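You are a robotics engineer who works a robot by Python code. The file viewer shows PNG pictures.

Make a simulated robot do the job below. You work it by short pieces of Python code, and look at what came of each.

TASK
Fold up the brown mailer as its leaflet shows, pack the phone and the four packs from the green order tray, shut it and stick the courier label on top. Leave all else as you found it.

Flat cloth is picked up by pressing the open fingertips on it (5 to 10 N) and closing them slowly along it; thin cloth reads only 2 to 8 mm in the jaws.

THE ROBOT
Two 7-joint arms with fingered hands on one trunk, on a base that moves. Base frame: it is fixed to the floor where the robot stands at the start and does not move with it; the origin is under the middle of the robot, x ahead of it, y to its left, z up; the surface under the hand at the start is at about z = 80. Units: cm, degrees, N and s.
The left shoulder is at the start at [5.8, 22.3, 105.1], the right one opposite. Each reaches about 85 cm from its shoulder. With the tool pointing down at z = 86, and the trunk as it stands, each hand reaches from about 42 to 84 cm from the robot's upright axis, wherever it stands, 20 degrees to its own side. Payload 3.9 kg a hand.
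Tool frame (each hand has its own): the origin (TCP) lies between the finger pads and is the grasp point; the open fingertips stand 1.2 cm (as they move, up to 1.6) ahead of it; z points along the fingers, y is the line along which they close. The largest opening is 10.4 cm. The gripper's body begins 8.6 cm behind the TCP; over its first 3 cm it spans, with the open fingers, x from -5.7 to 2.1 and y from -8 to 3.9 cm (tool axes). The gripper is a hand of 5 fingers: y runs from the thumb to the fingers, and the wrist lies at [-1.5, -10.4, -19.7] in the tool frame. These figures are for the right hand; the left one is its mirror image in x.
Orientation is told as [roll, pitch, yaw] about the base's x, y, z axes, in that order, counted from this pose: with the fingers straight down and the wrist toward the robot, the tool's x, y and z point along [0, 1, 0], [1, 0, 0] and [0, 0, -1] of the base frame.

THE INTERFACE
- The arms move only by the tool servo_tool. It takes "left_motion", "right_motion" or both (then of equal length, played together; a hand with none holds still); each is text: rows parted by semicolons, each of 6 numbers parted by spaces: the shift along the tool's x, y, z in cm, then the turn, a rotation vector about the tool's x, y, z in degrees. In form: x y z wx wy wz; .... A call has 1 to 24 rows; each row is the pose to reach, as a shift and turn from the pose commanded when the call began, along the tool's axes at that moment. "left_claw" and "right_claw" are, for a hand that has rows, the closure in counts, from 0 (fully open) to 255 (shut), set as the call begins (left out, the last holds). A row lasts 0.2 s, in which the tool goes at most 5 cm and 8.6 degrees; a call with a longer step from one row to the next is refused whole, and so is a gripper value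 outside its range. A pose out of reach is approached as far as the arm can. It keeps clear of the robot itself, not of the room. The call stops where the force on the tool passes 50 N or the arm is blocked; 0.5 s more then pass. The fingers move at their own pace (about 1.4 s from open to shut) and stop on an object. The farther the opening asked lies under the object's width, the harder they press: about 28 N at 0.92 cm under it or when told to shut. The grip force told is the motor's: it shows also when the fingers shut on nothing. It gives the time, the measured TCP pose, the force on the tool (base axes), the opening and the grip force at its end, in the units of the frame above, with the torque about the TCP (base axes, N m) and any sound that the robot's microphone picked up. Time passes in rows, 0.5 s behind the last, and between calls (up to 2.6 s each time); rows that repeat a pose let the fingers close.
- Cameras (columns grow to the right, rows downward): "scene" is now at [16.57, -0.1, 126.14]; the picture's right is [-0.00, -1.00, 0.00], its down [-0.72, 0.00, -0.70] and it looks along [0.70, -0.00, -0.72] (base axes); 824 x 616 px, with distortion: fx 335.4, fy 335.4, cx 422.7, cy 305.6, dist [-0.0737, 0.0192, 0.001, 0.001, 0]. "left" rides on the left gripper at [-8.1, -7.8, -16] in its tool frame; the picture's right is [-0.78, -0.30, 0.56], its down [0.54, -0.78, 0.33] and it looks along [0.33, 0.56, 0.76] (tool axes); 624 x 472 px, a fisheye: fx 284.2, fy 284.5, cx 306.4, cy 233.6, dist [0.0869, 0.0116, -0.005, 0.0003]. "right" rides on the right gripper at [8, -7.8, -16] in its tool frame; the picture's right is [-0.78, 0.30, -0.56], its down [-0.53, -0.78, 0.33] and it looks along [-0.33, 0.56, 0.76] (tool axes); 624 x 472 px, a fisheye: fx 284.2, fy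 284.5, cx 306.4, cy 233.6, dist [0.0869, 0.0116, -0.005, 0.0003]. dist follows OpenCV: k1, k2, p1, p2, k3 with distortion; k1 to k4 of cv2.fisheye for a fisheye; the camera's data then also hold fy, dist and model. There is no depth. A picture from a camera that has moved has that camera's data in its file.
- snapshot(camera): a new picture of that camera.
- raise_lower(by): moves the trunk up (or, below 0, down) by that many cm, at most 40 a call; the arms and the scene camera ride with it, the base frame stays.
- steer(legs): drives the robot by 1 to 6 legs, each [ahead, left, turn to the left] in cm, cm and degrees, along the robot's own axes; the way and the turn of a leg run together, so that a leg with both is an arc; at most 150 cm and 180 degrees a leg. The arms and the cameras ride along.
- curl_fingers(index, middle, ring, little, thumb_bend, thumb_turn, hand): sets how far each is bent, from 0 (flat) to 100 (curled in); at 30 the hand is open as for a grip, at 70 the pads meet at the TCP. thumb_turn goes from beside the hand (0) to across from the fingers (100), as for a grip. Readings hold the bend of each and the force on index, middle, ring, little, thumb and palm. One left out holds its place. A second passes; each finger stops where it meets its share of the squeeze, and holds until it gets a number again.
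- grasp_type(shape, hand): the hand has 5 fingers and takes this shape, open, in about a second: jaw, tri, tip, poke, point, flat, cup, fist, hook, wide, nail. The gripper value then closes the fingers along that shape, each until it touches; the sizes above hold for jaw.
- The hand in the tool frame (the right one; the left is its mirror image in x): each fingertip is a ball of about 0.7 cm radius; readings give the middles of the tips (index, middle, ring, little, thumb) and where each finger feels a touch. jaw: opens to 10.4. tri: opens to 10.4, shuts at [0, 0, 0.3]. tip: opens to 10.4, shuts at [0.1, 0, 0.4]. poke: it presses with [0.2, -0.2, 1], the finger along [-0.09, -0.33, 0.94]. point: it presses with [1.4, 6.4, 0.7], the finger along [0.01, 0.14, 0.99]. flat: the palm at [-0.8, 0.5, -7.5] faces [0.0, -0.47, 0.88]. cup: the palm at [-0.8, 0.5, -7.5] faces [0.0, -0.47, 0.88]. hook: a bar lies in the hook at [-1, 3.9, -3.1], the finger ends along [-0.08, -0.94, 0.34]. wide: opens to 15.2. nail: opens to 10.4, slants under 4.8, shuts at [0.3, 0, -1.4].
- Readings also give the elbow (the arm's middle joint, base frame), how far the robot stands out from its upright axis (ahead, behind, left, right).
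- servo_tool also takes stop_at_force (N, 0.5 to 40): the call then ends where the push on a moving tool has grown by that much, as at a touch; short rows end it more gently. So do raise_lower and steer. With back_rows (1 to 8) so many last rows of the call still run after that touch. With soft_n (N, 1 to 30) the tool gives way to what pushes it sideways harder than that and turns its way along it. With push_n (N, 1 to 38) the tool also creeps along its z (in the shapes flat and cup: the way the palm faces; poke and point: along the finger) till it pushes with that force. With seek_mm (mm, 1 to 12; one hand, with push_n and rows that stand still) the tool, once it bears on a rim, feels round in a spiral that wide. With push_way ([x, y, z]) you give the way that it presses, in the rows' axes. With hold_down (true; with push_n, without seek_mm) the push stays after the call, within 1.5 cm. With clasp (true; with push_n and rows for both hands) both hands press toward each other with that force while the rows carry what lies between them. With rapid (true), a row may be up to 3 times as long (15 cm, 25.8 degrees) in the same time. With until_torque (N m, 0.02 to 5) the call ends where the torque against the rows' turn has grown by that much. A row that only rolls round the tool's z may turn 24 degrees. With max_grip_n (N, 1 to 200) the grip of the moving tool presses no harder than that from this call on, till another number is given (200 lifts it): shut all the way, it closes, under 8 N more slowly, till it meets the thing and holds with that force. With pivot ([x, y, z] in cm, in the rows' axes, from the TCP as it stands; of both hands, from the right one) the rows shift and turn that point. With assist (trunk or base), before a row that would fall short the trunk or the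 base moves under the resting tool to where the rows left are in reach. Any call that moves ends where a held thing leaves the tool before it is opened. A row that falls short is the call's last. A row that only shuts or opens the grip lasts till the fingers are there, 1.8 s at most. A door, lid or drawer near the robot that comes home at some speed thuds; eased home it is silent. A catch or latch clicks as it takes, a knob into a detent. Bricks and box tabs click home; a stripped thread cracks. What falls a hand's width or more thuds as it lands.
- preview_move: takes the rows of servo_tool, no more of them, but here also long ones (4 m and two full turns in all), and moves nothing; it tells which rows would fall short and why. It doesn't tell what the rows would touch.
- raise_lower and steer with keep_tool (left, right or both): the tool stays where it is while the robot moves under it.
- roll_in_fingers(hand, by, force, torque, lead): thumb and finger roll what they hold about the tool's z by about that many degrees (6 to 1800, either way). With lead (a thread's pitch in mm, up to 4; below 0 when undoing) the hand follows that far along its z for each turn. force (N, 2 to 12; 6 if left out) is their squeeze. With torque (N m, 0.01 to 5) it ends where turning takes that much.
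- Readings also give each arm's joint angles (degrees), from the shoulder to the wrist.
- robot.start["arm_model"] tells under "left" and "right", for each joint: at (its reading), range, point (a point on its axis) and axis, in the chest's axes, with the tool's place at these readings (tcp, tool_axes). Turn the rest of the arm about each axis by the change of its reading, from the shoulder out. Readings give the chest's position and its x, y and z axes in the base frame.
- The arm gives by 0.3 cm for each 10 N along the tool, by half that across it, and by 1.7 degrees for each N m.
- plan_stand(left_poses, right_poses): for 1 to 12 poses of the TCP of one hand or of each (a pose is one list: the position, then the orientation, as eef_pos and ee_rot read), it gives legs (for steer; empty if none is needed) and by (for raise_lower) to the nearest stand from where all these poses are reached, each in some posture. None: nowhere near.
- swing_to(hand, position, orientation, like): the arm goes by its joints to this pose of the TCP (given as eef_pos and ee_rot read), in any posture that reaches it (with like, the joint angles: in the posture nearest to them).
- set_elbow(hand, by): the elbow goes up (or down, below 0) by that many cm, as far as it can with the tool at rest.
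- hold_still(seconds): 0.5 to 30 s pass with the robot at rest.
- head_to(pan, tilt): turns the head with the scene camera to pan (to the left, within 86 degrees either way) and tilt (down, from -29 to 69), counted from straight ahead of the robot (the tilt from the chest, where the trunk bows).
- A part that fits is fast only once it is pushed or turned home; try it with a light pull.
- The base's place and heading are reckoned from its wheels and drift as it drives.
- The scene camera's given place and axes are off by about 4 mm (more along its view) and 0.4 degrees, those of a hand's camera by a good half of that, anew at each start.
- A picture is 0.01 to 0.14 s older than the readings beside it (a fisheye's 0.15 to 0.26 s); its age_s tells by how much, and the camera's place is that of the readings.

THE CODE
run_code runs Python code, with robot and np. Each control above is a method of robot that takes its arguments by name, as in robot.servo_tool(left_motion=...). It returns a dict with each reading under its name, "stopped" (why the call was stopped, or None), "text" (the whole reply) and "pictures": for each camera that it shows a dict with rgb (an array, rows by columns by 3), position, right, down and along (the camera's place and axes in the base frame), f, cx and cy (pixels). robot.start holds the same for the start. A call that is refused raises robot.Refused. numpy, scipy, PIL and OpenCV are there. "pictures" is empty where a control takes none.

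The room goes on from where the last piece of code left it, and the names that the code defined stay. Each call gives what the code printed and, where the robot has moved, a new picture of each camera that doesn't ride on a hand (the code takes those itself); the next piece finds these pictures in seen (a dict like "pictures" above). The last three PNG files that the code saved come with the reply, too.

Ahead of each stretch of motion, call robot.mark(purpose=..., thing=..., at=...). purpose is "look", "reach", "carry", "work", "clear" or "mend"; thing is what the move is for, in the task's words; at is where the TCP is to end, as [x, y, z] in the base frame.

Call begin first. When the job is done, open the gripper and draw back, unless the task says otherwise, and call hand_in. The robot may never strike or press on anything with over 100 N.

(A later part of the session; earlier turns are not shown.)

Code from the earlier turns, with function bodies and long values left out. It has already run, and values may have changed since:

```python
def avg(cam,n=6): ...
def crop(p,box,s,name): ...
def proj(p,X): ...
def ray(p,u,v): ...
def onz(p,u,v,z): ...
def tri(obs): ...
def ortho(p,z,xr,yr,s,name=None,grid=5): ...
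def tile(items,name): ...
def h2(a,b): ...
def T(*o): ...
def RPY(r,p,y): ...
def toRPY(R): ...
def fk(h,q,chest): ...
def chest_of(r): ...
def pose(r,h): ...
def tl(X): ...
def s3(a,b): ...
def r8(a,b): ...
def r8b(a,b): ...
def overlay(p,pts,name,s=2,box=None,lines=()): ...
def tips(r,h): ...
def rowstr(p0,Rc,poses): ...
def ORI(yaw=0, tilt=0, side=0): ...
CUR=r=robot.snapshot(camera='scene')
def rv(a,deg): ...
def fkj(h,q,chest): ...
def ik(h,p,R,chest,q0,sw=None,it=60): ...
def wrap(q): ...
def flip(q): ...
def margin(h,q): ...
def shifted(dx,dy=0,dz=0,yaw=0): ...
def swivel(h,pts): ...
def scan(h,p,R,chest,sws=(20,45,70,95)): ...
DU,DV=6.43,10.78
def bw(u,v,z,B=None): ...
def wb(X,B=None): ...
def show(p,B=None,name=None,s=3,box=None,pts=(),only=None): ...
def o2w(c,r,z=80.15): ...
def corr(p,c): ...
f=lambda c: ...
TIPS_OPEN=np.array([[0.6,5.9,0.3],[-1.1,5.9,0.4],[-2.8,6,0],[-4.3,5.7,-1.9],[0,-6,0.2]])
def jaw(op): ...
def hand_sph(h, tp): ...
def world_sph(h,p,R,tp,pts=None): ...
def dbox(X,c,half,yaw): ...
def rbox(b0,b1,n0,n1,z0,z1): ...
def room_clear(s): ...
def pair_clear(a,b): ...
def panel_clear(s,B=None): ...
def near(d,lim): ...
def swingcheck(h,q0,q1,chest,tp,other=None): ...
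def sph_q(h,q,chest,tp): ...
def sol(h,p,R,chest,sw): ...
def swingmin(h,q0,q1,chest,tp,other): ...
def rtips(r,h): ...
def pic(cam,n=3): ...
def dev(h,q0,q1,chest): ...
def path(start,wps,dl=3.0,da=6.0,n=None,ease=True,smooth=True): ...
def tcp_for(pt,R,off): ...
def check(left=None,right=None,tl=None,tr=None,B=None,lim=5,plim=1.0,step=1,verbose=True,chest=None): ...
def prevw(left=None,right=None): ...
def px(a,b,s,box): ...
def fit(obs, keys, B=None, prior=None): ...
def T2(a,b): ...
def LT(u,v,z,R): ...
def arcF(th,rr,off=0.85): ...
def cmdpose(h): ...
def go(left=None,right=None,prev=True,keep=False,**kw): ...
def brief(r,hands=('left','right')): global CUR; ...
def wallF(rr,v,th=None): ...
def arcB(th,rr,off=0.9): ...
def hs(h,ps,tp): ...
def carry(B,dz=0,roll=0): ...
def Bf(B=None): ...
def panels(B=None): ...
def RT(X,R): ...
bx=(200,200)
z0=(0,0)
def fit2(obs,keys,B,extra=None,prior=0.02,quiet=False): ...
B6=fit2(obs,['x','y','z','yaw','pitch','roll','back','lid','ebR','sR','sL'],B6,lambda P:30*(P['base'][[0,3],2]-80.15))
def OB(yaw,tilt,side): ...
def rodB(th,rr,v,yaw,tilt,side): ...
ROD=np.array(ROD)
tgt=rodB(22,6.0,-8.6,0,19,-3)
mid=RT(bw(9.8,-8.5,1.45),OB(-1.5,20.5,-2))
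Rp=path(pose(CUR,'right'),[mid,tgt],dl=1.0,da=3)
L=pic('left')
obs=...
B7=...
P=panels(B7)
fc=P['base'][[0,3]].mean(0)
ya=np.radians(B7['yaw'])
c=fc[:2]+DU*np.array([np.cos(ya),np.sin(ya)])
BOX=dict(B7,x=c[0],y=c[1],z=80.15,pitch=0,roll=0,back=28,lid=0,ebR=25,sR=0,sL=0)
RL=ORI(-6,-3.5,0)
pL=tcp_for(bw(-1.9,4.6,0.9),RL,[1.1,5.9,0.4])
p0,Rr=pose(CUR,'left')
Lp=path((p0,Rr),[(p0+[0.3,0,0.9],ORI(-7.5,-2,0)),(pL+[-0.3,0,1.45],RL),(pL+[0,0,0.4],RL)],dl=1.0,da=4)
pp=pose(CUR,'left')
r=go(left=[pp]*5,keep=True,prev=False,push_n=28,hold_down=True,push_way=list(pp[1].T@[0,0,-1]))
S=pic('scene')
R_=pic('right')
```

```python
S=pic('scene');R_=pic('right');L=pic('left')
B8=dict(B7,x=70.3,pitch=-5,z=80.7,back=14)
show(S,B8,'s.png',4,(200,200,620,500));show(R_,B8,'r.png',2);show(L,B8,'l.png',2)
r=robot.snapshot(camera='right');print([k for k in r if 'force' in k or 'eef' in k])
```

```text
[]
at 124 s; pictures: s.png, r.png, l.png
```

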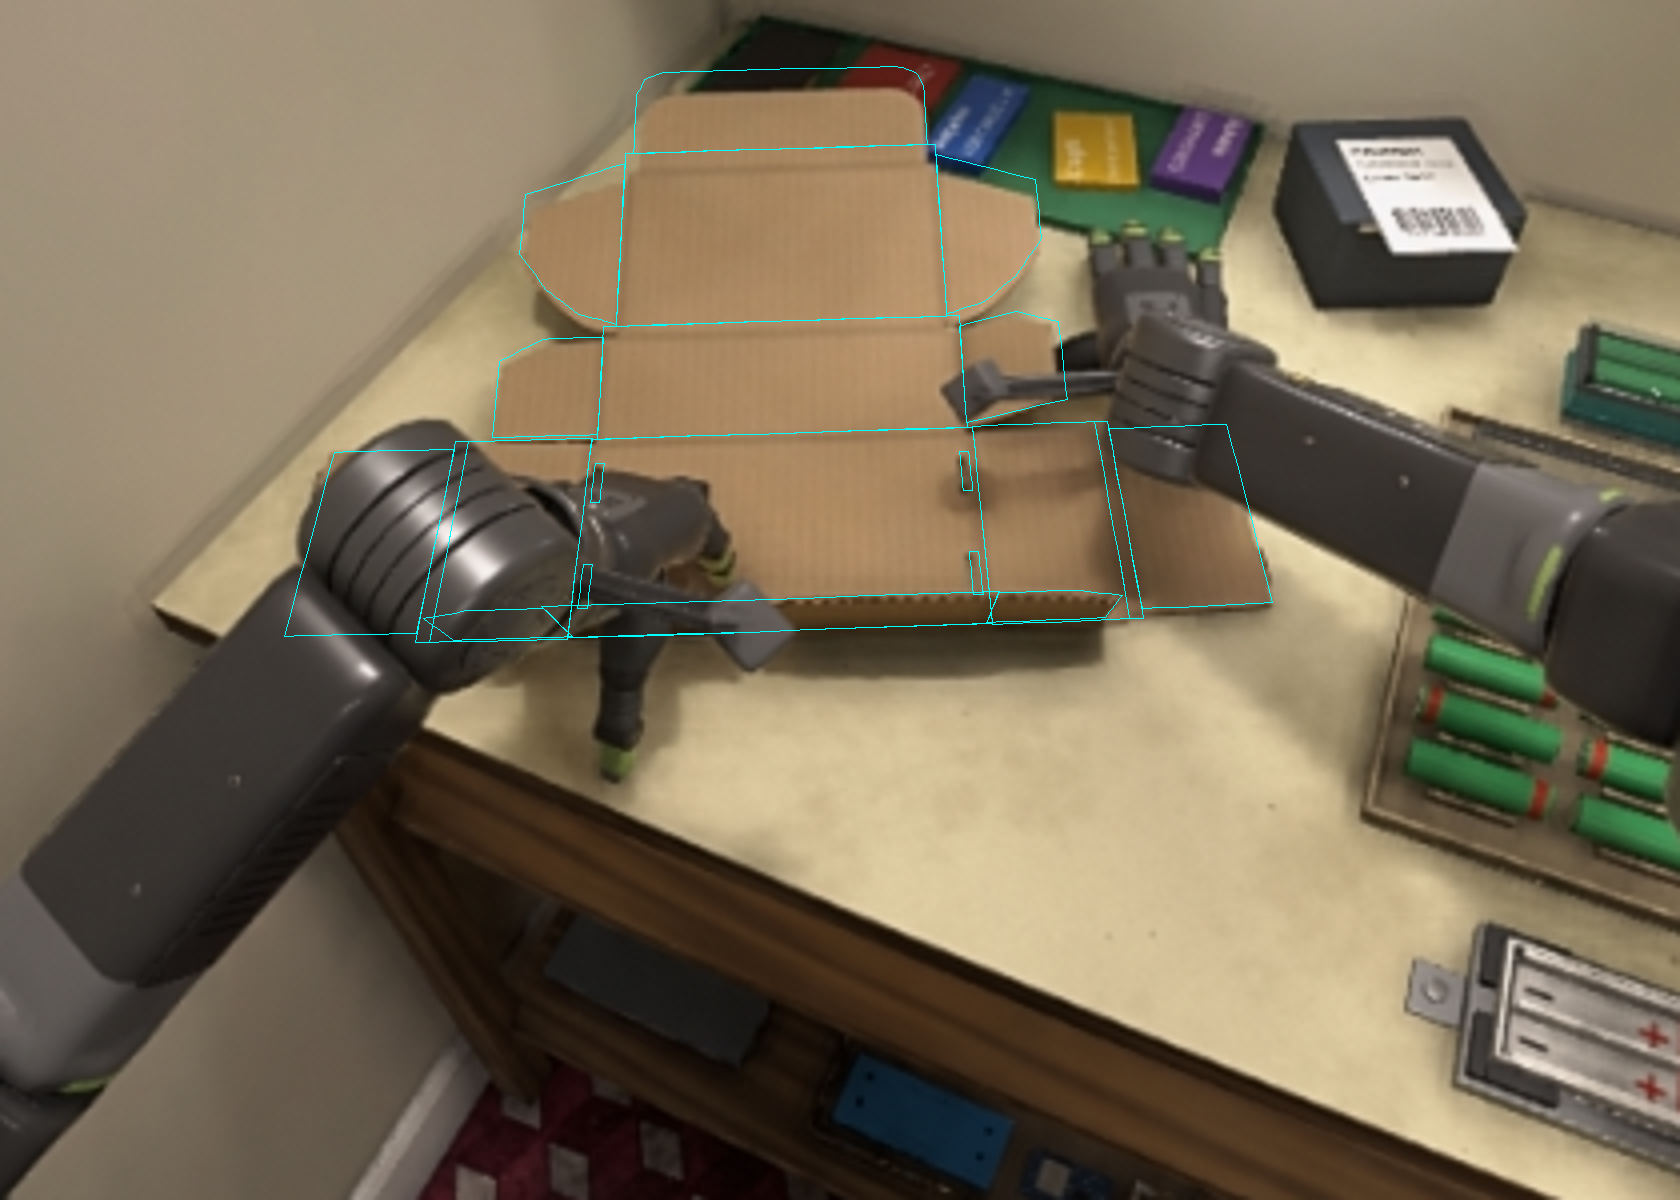

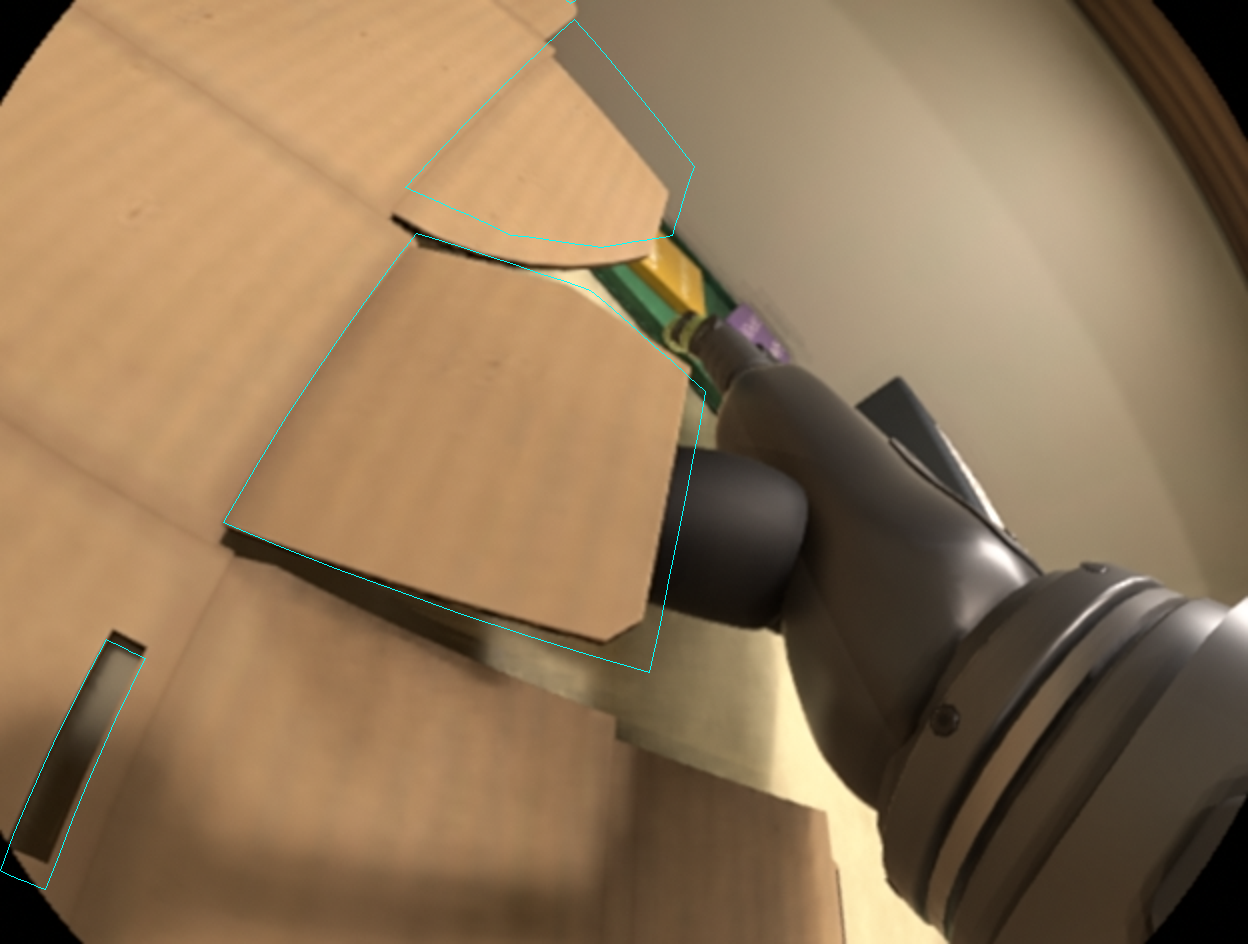

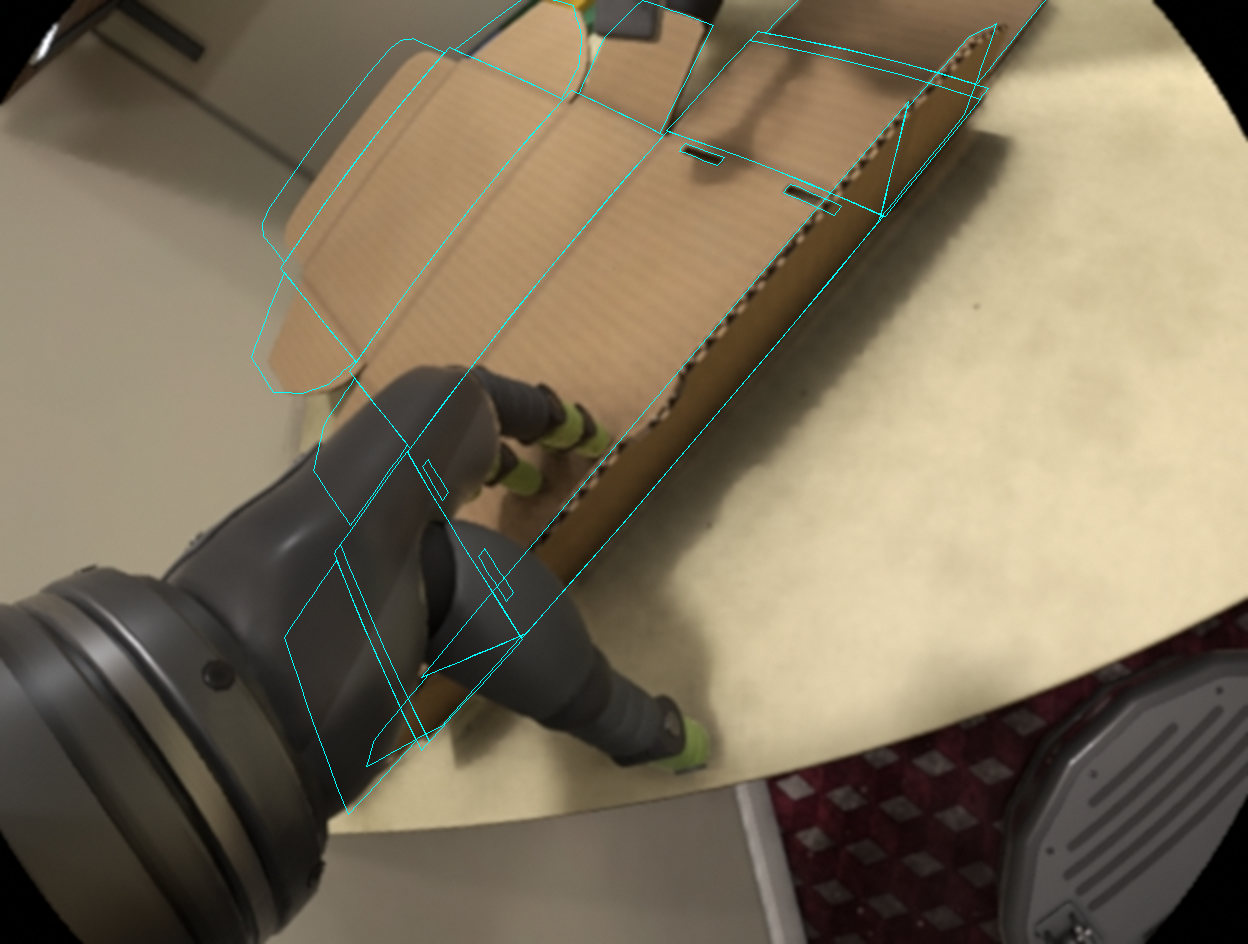

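```python
r=robot.hold_still(seconds=0.5);brief(r);print(r['text'])
obs=[(S,px(530,208,4,bx),'wingL',4),(S,px(1035,197,4,bx),'wingR',4),(S,px(1040,245,4,bx),'wingR',3),(S,px(1272,609,4,bx),'iR',3),(S,px(499,364,4,bx),'ebL',2),(S,px(965,471,4,bx),'slotR1',[0,1,2,3]),
 (R_,px(669,193,2,z0),'wingR',4),(R_,px(651,256,2,z0),'wingR',3),(R_,px(690,371,2,z0),'ebR',2),
 (R_,px(112,630,2,z0),'slotR1',1),(R_,px(146,647,2,z0),'slotR1',2),(R_,px(226,528,2,z0),'ebR',0),(R_,px(825,812,2,z0),'iR',2),(L,px(703,156,2,z0),'slotR1',[0,1,2,3]),(L,px(267,360,2,z0),'wingL',4),(L,px(1003,28,2,z0),'efR',2)]
B8=fit2(obs,['x','y','z','yaw','pitch','roll','back','lid','ebR','sR','front'],B8,lambda P:30*(P['base'][[0,3],2]-80.15))
P=panels(B8);fc=P['base'][[0,3]].mean(0);ya=np.radians(B8['yaw']);c=fc[:2]+DU*np.array([np.cos(ya),np.sin(ya)]);print(fc,c)
BOX=dict(B8,x=c[0],y=c[1],z=80.15,pitch=0,roll=0,back=28,lid=0,ebR=25,sR=0,sL=0)
print([wb(t).round(1) for t in tips(CUR,'left')],[wb(t).round(1) for t in tips(CUR,'right')])
```

```text
t 124.6 stopped: None
left [60.98, 14.97, 81.44] [0.5, 0.0, -6.3] F [-1.87, -0.42, 25.86] op 9.74 g 0.1 ff [1.6, 25.2, 0.1, 0.1, 0.0, 0.0] q [31, 25, -35, 112, 21, -85, 28] sw 38 {'table': 0.4}
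right [88.31, -6.06, 76.68] [-4.2, -19.5, 7.4] F [2.57, -1.06, -8.54] op 14.26 g 4.5 ff [0.0, 0.0, 0.1, 0.0, 8.9, 0.0] q [69, 15, -87, 51, 14, -41, 74] sw 83 {'table': 0.1}
  > left_touch: [[-0.54, 5.59, 0.79], [1.07, 7.08, 0.89], -, -, -]
  > right_touch: [-, -, -, -, [8.71, -3.11, -7.63]]
t: 124.6
left_eef_pos: [60.98, 14.97, 81.44]
left_ee_rot: [0.5, 0.0, -6.3]
left_contact_force: [-0.3, -1.3, 26.6]
left_mean force: [-1.87, -0.42, 25.86]
left_still pressing with: 28
left_wrist_torque: [0.09, -1.88, -0.06]
left_opening: 9.74
left_grip_force: 0.1
left_shape: jaw
left_bend: [32.0, 25.0, 30.0, 30.0, 35.0, 97.0]
left_finger forces: [1.6, 25.2, 0.1, 0.1, 0.0, 0.0]
left_fingertips: [[-0.58, 5.53, 0.37], [1.07, 6.65, 0.28], [2.82, 6.05, 0.0], [4.25, 5.79, -1.94], [-0.08, -6.02, 0.19]]
left_touch: [[-0.54, 5.59, 0.79], [1.07, 7.08, 0.89], -, -, -]
left_joint angles: [31.0, 25.0, -35.1, 112.2, 21.0, -84.9, 28.3]
left_elbow: [28.48, 33.91, 88.71]
right_eef_pos: [88.31, -6.06, 76.68]
right_ee_rot: [-4.2, -19.5, 7.4]
right_contact_force: [2.5, -2.0, -7.7]
right_mean force: [2.57, -1.06, -8.54]
right_wrist_torque: [-0.68, -0.37, -0.1]
right_opening: 14.26
right_grip_force: 4.5
right_shape: fingers
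right_bend: [0.0, 0.0, 0.0, 0.0, 35.0, 14.0]
right_finger forces: [0.0, 0.0, 0.1, 0.0, 8.9, 0.0]
right_fingertips: [[1.21, 9.67, -2.4], [-1.07, 10.61, -1.97], [-3.2, 9.71, -2.45], [-5.42, 7.58, -3.61], [10.35, -2.72, -6.16]]
right_touch: [-, -, -, -, [8.71, -3.11, -7.63]]
right_joint angles: [69.0, 14.7, -87.4, 51.1, 14.4, -41.4, 73.6]
right_elbow: [50.7, -27.37, 101.58]
trunk travel left (down, up): [-26.4, 12.7]
robot x, y, heading: [14.89, -3.61, 7.6]
stands out: [82.5, 38.7, 42.5, 35.6]
chest position: [13.84, -3.67, 114.95]
chest axes: [[0.9894, 0.1326, -0.0597], [-0.1328, 0.9911, 0.0007], [0.0593, 0.0072, 0.9982]]
head pan, tilt: [2.1, 42.0]
stops so far: 1
{'x': 70.54, 'y': 11.83, 'z': 80.59, 'yaw': 11.62, 'pitch': -3.88, 'roll': -0.07, 'back': 10.13, 'lid': 3.16, 'ebR': 32.5, 'sR': -0.1, 'front': 66.32} res [[0.8, -0.9], [0.1, -1.2], [0.3, 0.9], [-0.5, -1.3], [1.2, -0.1], [0.0, -0.1], [0.2, -0.9], [-1.6, 1.2], [0.8, 0.2], [-0.5, 0.7], [1.2, 1.8], [-0.6, -3.2], [-0.3, -2.3], [-1.6, 0.3], [0.2, -0.4], [-0.6, 1.5]]
[64.25632568 10.53731821 80.15490133] [70.55454284 11.83244781]
[array([-3.7,  2.8,  1.1]), array([-2.1,  4. ,  1.2]), array([-2.1,  5.8,  1.5]), array([-1.9,  7.2,  3.4]), array([-14.5,   6.8,   1.2])] [array([ 22.2, -20.3,   2.1]), array([ 23. , -22.7,   2.1]), array([ 21.8, -24.7,   2.4]), array([ 19.2, -26.7,   3. ]), array([ 10.2, -10. ,   0.8])]
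at 125 s; pictures: scene
```

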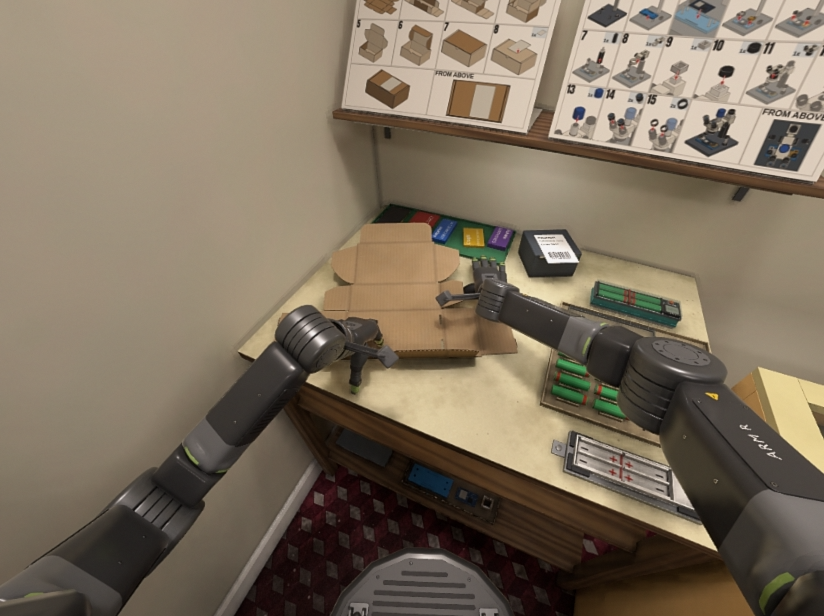

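```python
ROD[4]=[10.4,-3.0,-6.6]
w1=RT(bw(12.3,-9.0,1.9),OB(-3,22,-2));w2=rodB(22,8.2,-7.8,-1,25,0)
W=[w1,w2]+[rodB(th,8.2,-7.8,yaw,tilt,side) for th,yaw,tilt,side in [(40,0,24,2),(60,1,24,3)]]
Rp=path(cmdpose('right'),W,dl=1.2,da=3);print(len(Rp))
Bs=[dict(BOX,back=float(np.degrees(np.arctan2(wb(p+R@ROD[4])[2]+0.9,wb(p+R@ROD[4])[0]-DU)))) for p,R in Rp]
check(right=Rp,tr=ROD,B=Bs,lim=3,plim=0.5)
prevw(right=Rp)
for th,yaw,tilt,side in [(90,3,29,3),(110,5,35,4),(125,6,40,5),(134,6,42,5)]:
    ps=rodB(th,8.2,-7.8,yaw,tilt,side);Bt=dict(BOX,back=th,ebR=15)
    print(th,end=' ');check(right=[ps],tr=ROD,B=Bt,lim=3,plim=1.0)
    print('    left',near(panel_clear(hs('left',pose(CUR,'left'),rtips(CUR,'left')),Bt),1))
```

```text
12
0  r:[88.8 -5.7 77.1] {'table': 1.1}{'back': (-0.4, 29), 'ebR': (-0.8, 33)} pair 12.4
1  r:[89.4 -5.4 77.1] {'table': 1.1}{'back': (-0.5, 29), 'ebR': (-0.8, 33)} pair 12.5
2  r:[90.1 -4.9 77.2] {'table': 1.1}{'back': (-0.5, 29), 'ebR': (-0.8, 33)} pair 12.6
3  r:[91.  -4.3 77.2] {'table': 1.1}{'back': (-0.5, 30), 'ebR': (-0.9, 33)} pair 12.7
4  r:[92.1 -3.5 77.3] {'table': 1.2}{'back': (-0.8, 30), 'lid': (-0.2, 29), 'wingR': (-0.1, 30), 'ebR': (-0.9, 32)} pair 12.9
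5  r:[93.2 -2.5 77.5] J4:10 {'table': 1.4}{'back': (-0.6, 30), 'lid': (-0.7, 30), 'wingR': (-0.9, 31), 'ebR': (-0.4, 33)} pair 13.0
6  r:[93.5 -2.1 77.7] J4:5 {'table': 1.8}{'back': (-0.3, 30), 'lid': (-0.8, 30), 'wingR': (-1.1, 31), 'ebR': (-0.1, 33)} pair 12.2
7  r:[93.  -2.  78.9] {}{'back': (-0.2, 30), 'lid': (-0.8, 30), 'wingR': (-1.0, 31), 'ebR': (0.3, 33)} pair 13.7
8  r:[92.4 -2.  79.9] {}{'back': (-0.1, 30), 'lid': (-0.8, 30), 'wingR': (-1.0, 31)} pair 13.9
9  r:[91.9 -2.  80.5] {}{'back': (-0.1, 30), 'lid': (-0.9, 30), 'wingR': (-1.0, 31)} pair 14.0
10  r:[91.4 -2.  81. ] {}{'back': (-0.0, 30), 'lid': (-0.9, 30), 'wingR': (-1.0, 30)} pair 13.9
11  r:[90.9 -2.1 81.5] {}{'back': (0.1, 30), 'lid': (-0.9, 30), 'wingR': (-1.0, 30)} pair 13.8
every row is in reach
right fingertips at the last pose, as now bent (base frame): [[98.2, 0.8, 88.0], [99.8, -1.2, 87.9], [99.3, -3.4, 87.7], [97.6, -6.3, 87.8], [83.2, 6.5, 87.0]]
90 0  r:[87.7 -2.5 83.5] {}{'back': (0.3, 29), 'lid': (-0.4, 30), 'wingR': (-1.1, 33)} pair 12.3
    left {'base': (0.1, 0)}
110 0  r:[85.7 -2.5 83.8] {}{'back': (0.4, 28), 'lid': (-0.3, 30), 'wingR': (-0.6, 33)} pair 11.6
    left {'base': (0.1, 0)}
125 0  r:[84.3 -2.5 83.5] {}{'back': (0.4, 28), 'lid': (-0.2, 30), 'wingR': (-0.3, 32)} pair 11.6
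    left {'base': (0.1, 0)}
134 0  r:[83.3 -2.7 83.1] {'batt': 3.0}{'back': (0.4, 28), 'lid': (-0.1, 30), 'wingR': (-0.2, 32)} pair 10.9
    left {'base': (0.1, 0), 'lid': (0.7, 42), 'flap': (0.3, 45)}
at 127 s; pictures: scene
```

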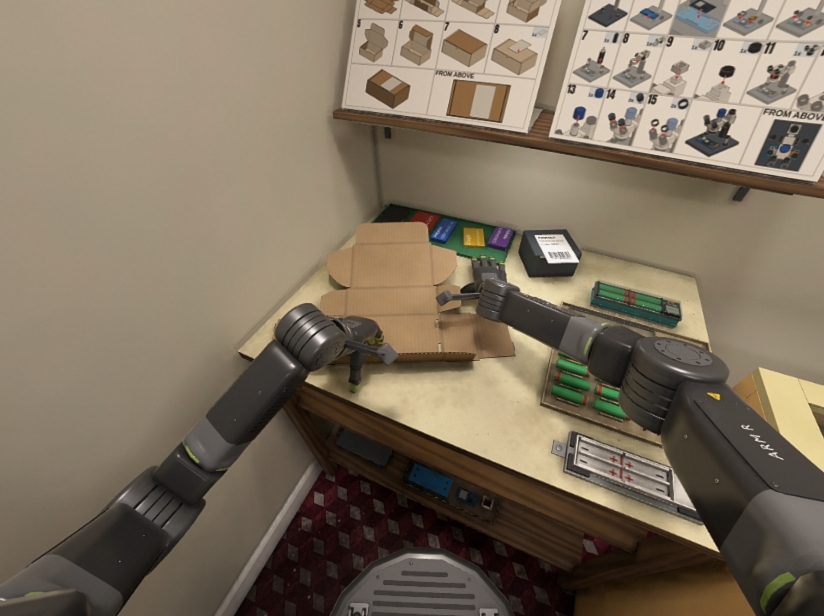

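```python
r=robot.hold_still(seconds=0.5);brief(r)
S=pic('scene');R_=pic('right');L=pic('left')
Bt=dict(BOX,back=22)
show(S,Bt,'s.png',4,(200,200,620,500));show(R_,Bt,'r.png',2);show(L,Bt,'l.png',2)
print(CUR['right_fingertips'][4],[wb(t).round(1) for t in tips(CUR,'left')],[wb(t).round(1) for t in tips(CUR,'right')])
```

```text
t 129.5 stopped: None
left [60.91, 15.18, 81.42] [0.6, 0.1, -5.7] F [-1.89, 2.52, 28.19] op 9.57 g 0.1 ff [0.0, 28.5, 0.0, 0.0, 0.0, 0.0] q [31, 25, -35, 112, 21, -85, 29] sw 38 {'table': 0.2}
right [88.27, -5.91, 76.93] [-3.8, -19.8, 7.7] F [0.69, -1.97, -7.66] op 14.45 g 3.6 ff [0.0, 0.1, 0.0, 0.1, 7.2, 0.0] q [69, 15, -87, 52, 14, -41, 74] sw 83 {'table': 0.4}
  > left_touch: [-, [0.75, 5.92, 1.24], -, -, -]
  > right_touch: [-, -, -, -, [10.33, -2.97, -7.04]]
[10.29, -2.82, -6.2] [array([-3.4,  2.9,  1.1]), array([-2.9,  4.5,  0.9]), array([-2.2,  6.1,  1.4]), array([-2. ,  7.5,  3.4]), array([-14.5,   6.9,   1.2])] [array([ 22.2, -20.2,   2.4]), array([ 23. , -22.5,   2.4]), array([ 21.8, -24.5,   2.7]), array([ 19.2, -26.5,   3.2]), array([ 10. , -10. ,   1.2])]
at 133 s; pictures: scene, s.png, r.png, l.png
```

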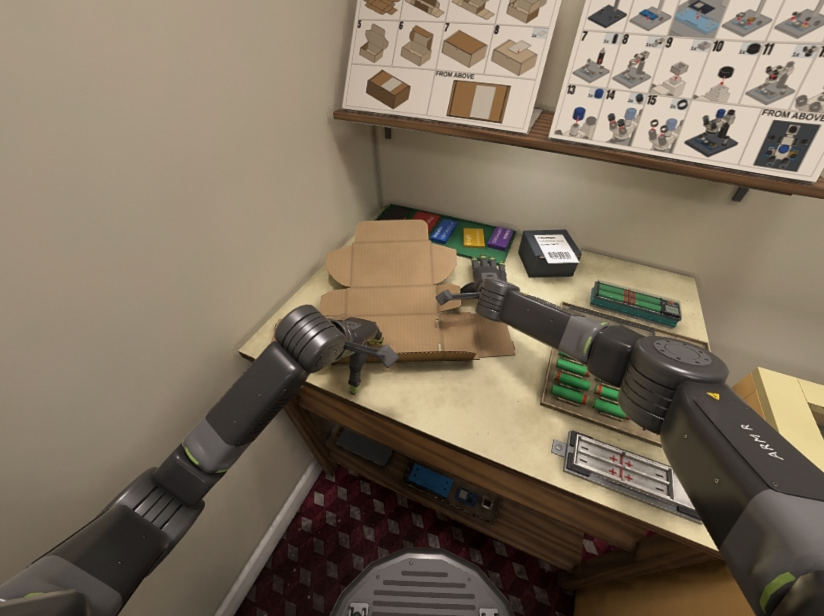

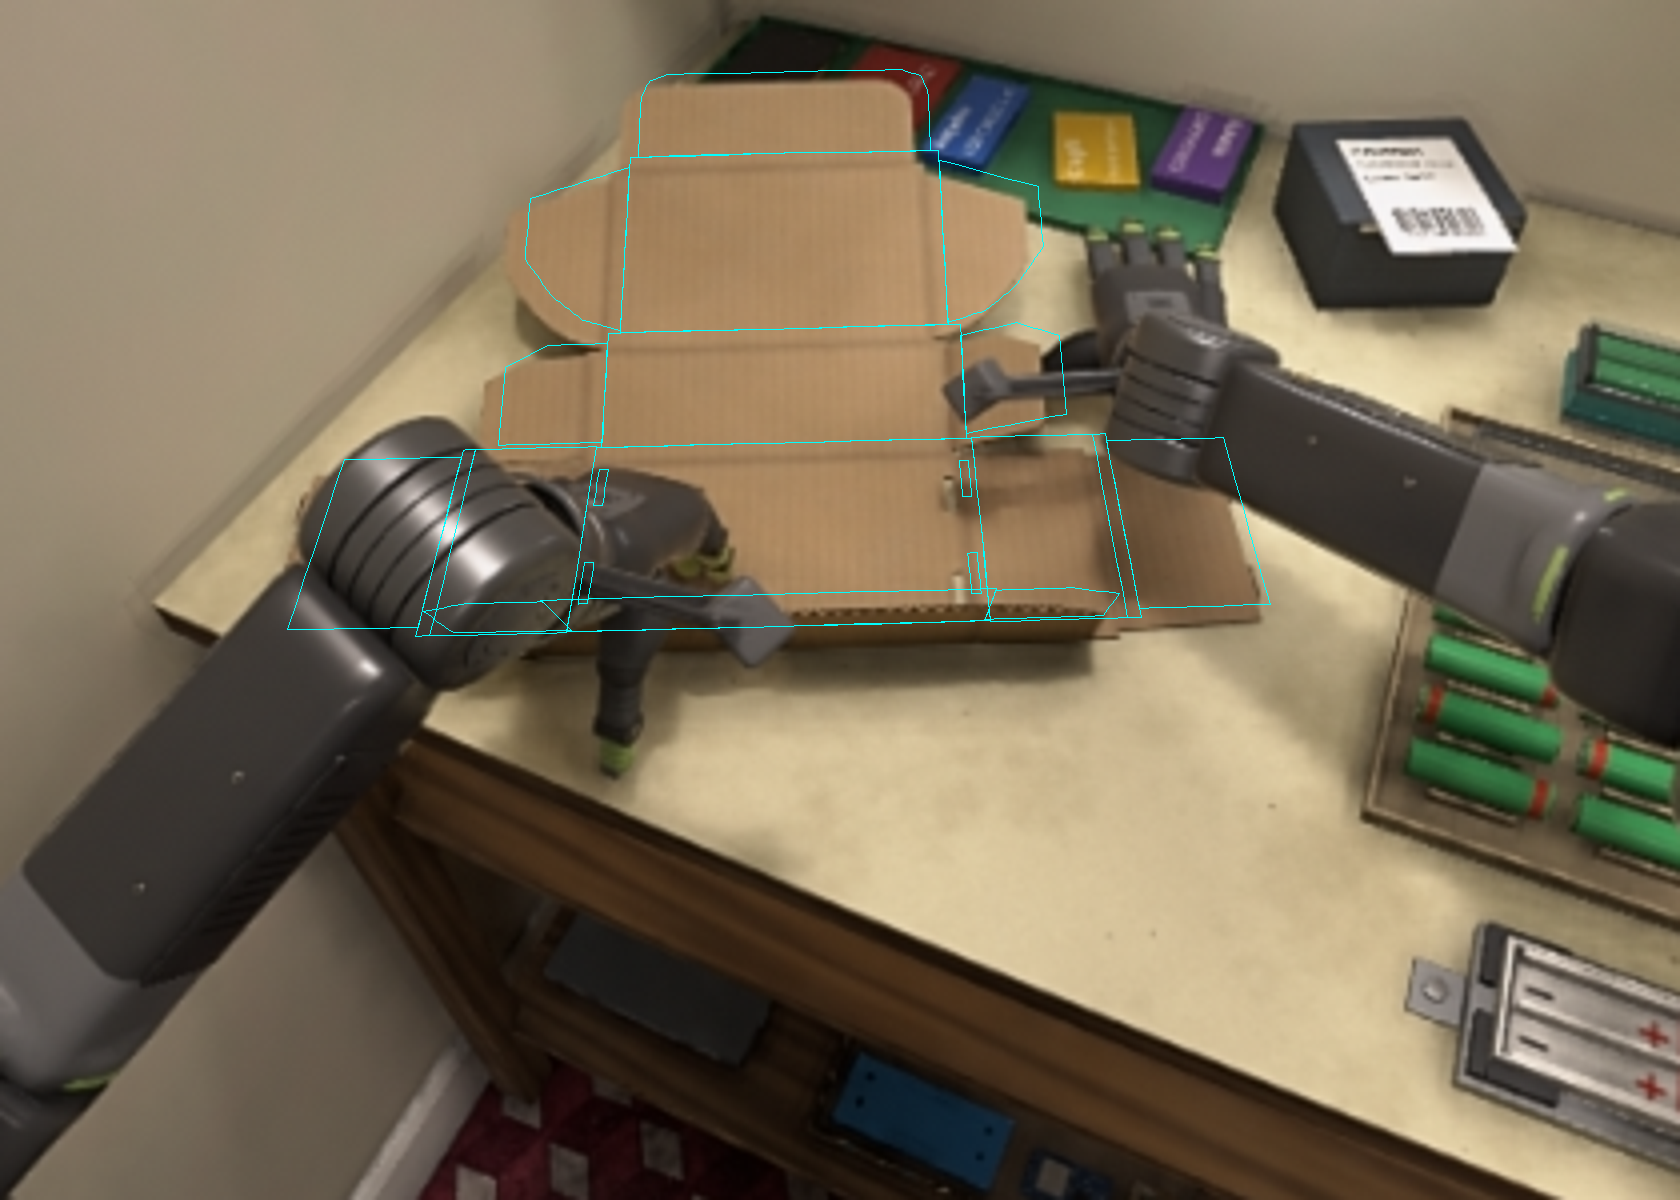

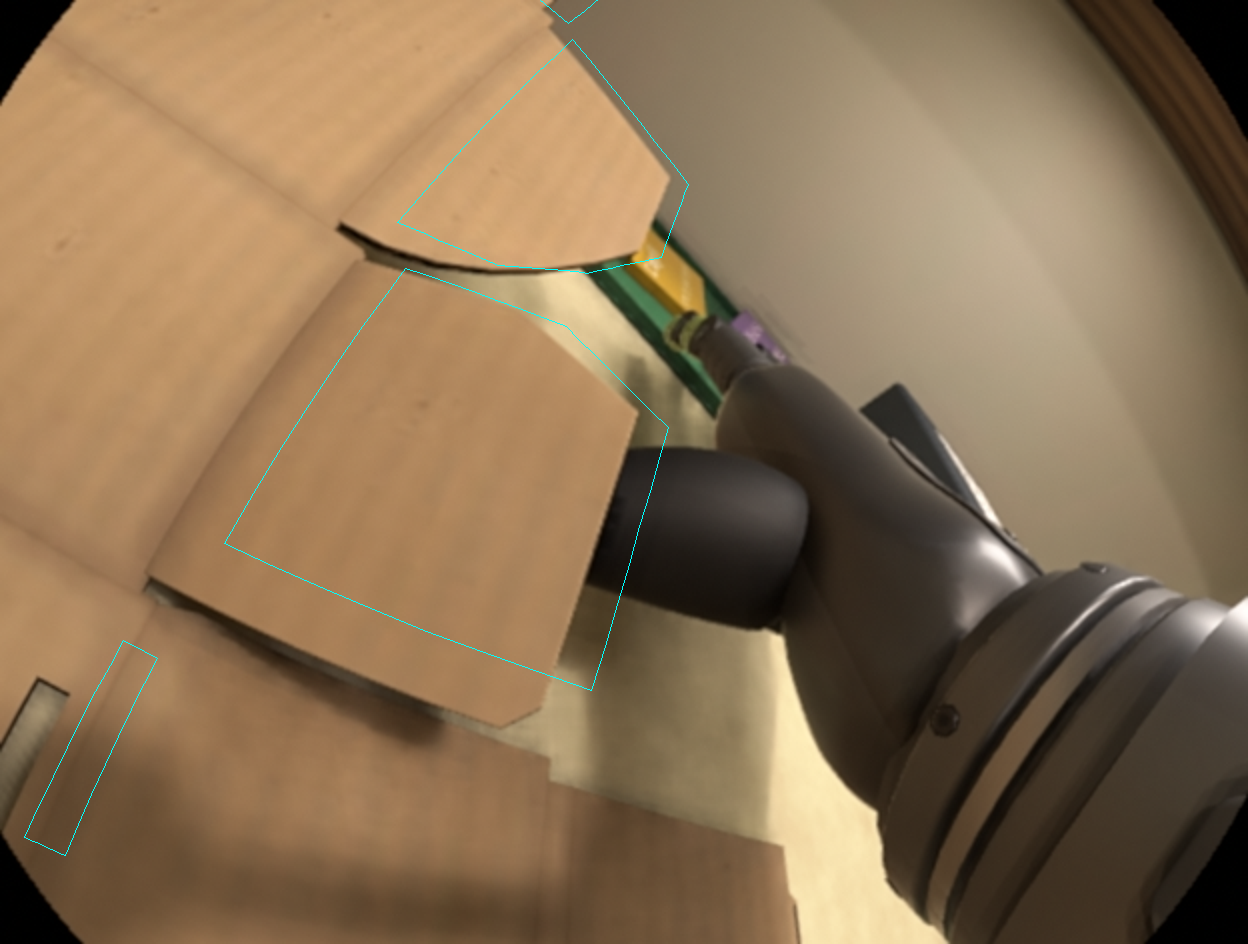

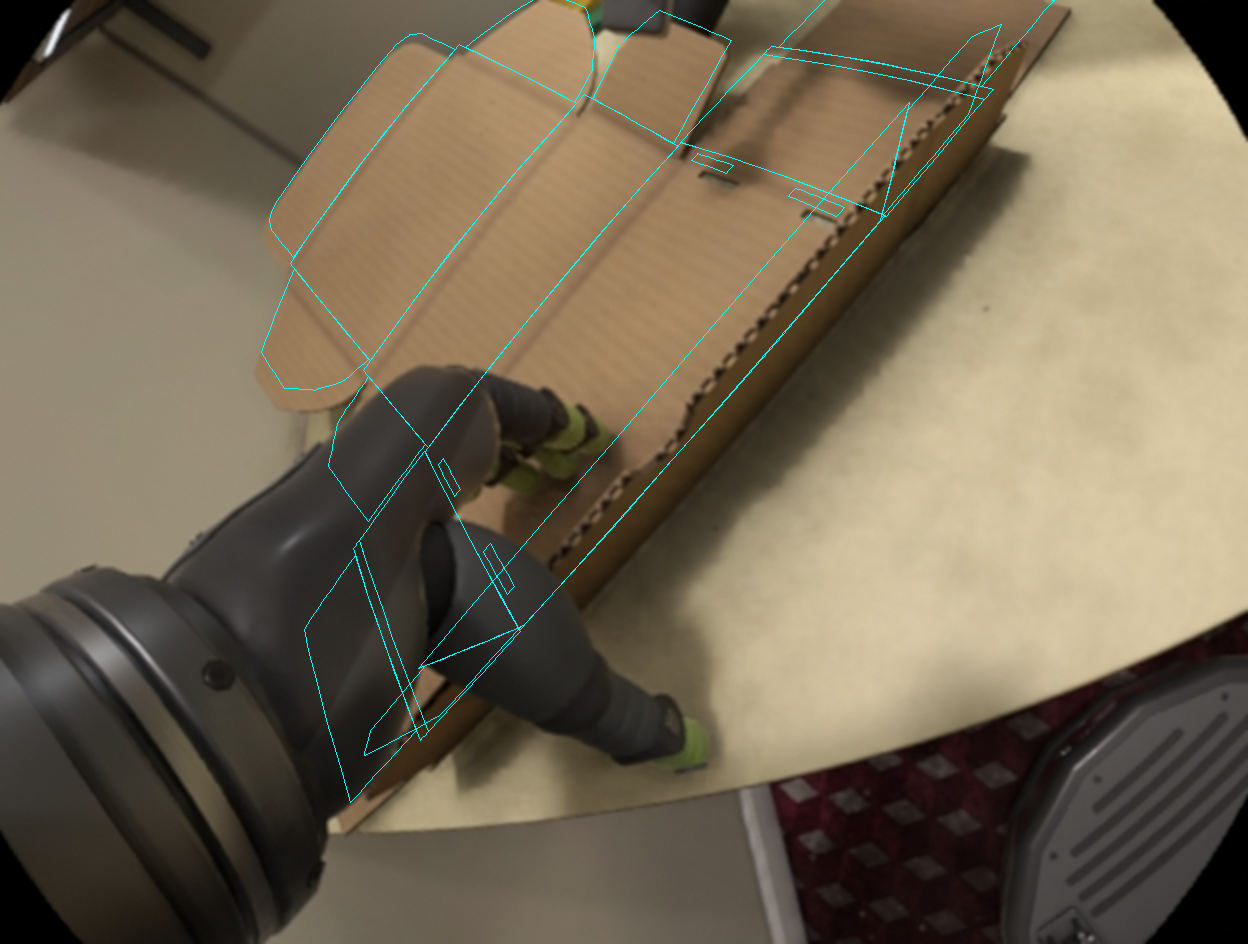

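```python
obs=[(S,px(509,212,4,bx),'wingL',4),(S,px(1025,201,4,bx),'wingR',4),(S,px(1028,257,4,bx),'wingR',3),(S,px(1260,620,4,bx),'iR',3),(S,px(486,382,4,bx),'ebL',2),(S,px(948,494,4,bx),'slotR1',[0,1,2,3]),
 (R_,px(670,178,2,z0),'wingR',4),(R_,px(638,251,2,z0),'wingR',3),(R_,px(638,412,2,z0),'ebR',2),
 (R_,px(38,677,2,z0),'slotR1',1),(R_,px(69,694,2,z0),'slotR1',2),(R_,px(150,577,2,z0),'ebR',0),(R_,px(783,846,2,z0),'iR',2),(L,px(718,180,2,z0),'slotR1',[0,1,2,3]),(L,px(254,375,2,z0),'wingL',4),(L,px(1025,45,2,z0),'efR',2),(L,px(1071,11,2,z0),'iR',3),(L,px(343,832,2,z0),'iL',3)]
BOX=fit2(obs,['x','y','yaw','back','lid','ebR','front'],dict(BOX,back=22,x=69.4))
print([wb(t).round(1) for t in tips(CUR,'left')],[wb(t).round(1) for t in tips(CUR,'right')])
W=[RT(bw(12.4,-9.2,2.2),OB(-3,22,-1))]+[rodB(th,rr,v,yaw,tilt,side) for th,rr,v,yaw,tilt,side in [(30,7.0,-8.2,-1,24,1),(45,7.0,-8.0,0,24,3),(65,7.0,-8.0,1,25,3),(90,7.0,-8.0,3,29,4)]]
Rp=path(cmdpose('right'),W,dl=1.0,da=3);print(len(Rp))
Bs=[dict(BOX,back=float(np.degrees(np.arctan2(wb(p+R@ROD[4])[2],wb(p+R@ROD[4])[0]-DU)))+7) for p,R in Rp]
check(right=Rp,tr=ROD,B=Bs,lim=3,plim=0.3,step=2)
```

```text
{'x': 69.38, 'y': 12.33, 'yaw': 12.02, 'back': 19.35, 'lid': 4.29, 'ebR': 31.57, 'front': 63.58} res [[1.1, -0.3], [0.1, -1.1], [0.7, 0.3], [0.2, -0.4], [0.8, 0.4], [1.3, -0.6], [0.3, -1.5], [-0.9, 1.4], [0.8, 0.2], [-2.0, 0.4], [0.4, 1.2], [-1.4, -4.0], [1.7, -2.5], [-1.5, -0.6], [1.2, -2.6], [-0.1, 0.2], [-2.5, 0.0], [4.5, -1.2]]
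[array([-2.3,  2.2,  1.1]), array([-1.8,  3.8,  0.9]), array([-1.1,  5.4,  1.4]), array([-0.9,  6.8,  3.4]), array([-13.4,   6.3,   1.2])] [array([ 23.1, -21. ,   2.4]), array([ 23.9, -23.4,   2.4]), array([ 22.7, -25.4,   2.7]), array([ 20.1, -27.4,   3.2]), array([ 11. , -10.8,   1.2])]
14
0  r:[88.6 -5.5 77.3] {'table': 1.4}{'back': (-0.1, 28), 'ebR': (-0.2, 29)} pair 12.7
2  r:[89.5 -4.5 77.3] {'table': 1.4}{'back': (-0.4, 29), 'ebR': (-0.4, 29)} pair 12.6
4  r:[90.5 -3.1 77.4] {'table': 1.6}{'back': (-0.6, 30), 'lid': (0.1, 29), 'wingR': (0.2, 29), 'ebR': (-0.7, 30)} pair 12.5
6  r:[90.9 -1.8 78.4] {'table': 2.8}{'back': (-0.7, 30), 'lid': (-0.4, 30), 'wingR': (-0.4, 30), 'ebR': (-0.6, 31)} pair 12.6
8  r:[89.6 -1.8 80.2] {}{'back': (-0.7, 30), 'lid': (-0.5, 30), 'wingR': (-0.5, 31), 'ebR': (-0.3, 31)} pair 12.4
10  r:[88.3 -1.9 81.3] {}{'back': (-0.6, 30), 'lid': (-0.4, 30), 'wingR': (-0.6, 31), 'ebR': (-0.2, 30)} pair 12.0
12  r:[87.2 -1.9 81.9] {}{'back': (-0.5, 30), 'lid': (-0.4, 30), 'wingR': (-0.6, 31), 'ebR': (-0.1, 30)} pair 11.6
13  r:[86.7 -1.9 82.2] {}{'back': (-0.5, 30), 'lid': (-0.3, 30), 'wingR': (-0.6, 31), 'ebR': (-0.0, 30)} pair 11.5
at 133 s; pictures: none, as the robot has not moved
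```

```python
W=[RT(bw(12.0,-9.2,2.1),OB(-3,22,-1))]+[rodB(th,rr,v,yaw,tilt,side) for th,rr,v,yaw,tilt,side in [(30,6.4,-8.3,-1,24,1),(45,6.4,-8.2,0,24,3),(65,6.4,-8.2,1,25,3),(88,6.4,-8.2,3,28,4)]]
Rp=path(cmdpose('right'),W,dl=1.0,da=3)
robot.mark(purpose='work',thing='brown mailer (fold the back wall up)',at=Rp[-1][0].round(1).tolist())
r=go(right=Rp);brief(r,['left'])
S=pic('scene');R_=pic('right');L=pic('left')
Bt=dict(BOX,back=90,lid=0,ebR=20)
show(S,Bt,'s.png',4,(200,170,620,470));show(R_,Bt,'r.png',2);show(L,Bt,'l.png',2)
print(CUR['right_fingertips'][4],[wb(t).round(1) for t in tips(CUR,'right')])
```

```text
t 135.8 stopped: None
right [86.81, -2.0, 81.38] [4.1, -27.8, 14.7] F [3.2, -0.5, -0.3] op 14.38 g 1.0 ff [0.0, 0.0, 0.0, 0.1, 3.0, 0.0] q [69, 21, -86, 63, 6, -33, 81] sw 82 {}
  > left_touch: [-, [0.75, 6.23, 1.09], -, -, -]
  > right_touch: [-, -, -, -, [8.55, -3.83, -7.69]]
t 135.8 stopped: None
left [61.08, 15.49, 81.43] [0.7, 0.0, -5.2] F [0.8, 6.5, 27.3] op 9.64 g 0.0 ff [0.0, 27.1, 0.0, 0.0, 0.0, 0.1] q [31, 25, -35, 112, 20, -86, 29] sw 38 {'table': 0.4}
  > left_touch: [-, [0.75, 6.23, 1.09], -, -, -]
  > right_touch: [-, -, -, -, [8.55, -3.83, -7.69]]
[10.39, -2.52, -6.67] [array([ 21.4, -16.3,   8.1]), array([ 22.6, -18.5,   8. ]), array([ 21.8, -20.7,   7.9]), array([ 19.5, -23.1,   7.8]), array([ 7.9, -8. ,  6.7])]
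at 139 s; pictures: scene, s.png, r.png, l.png
```

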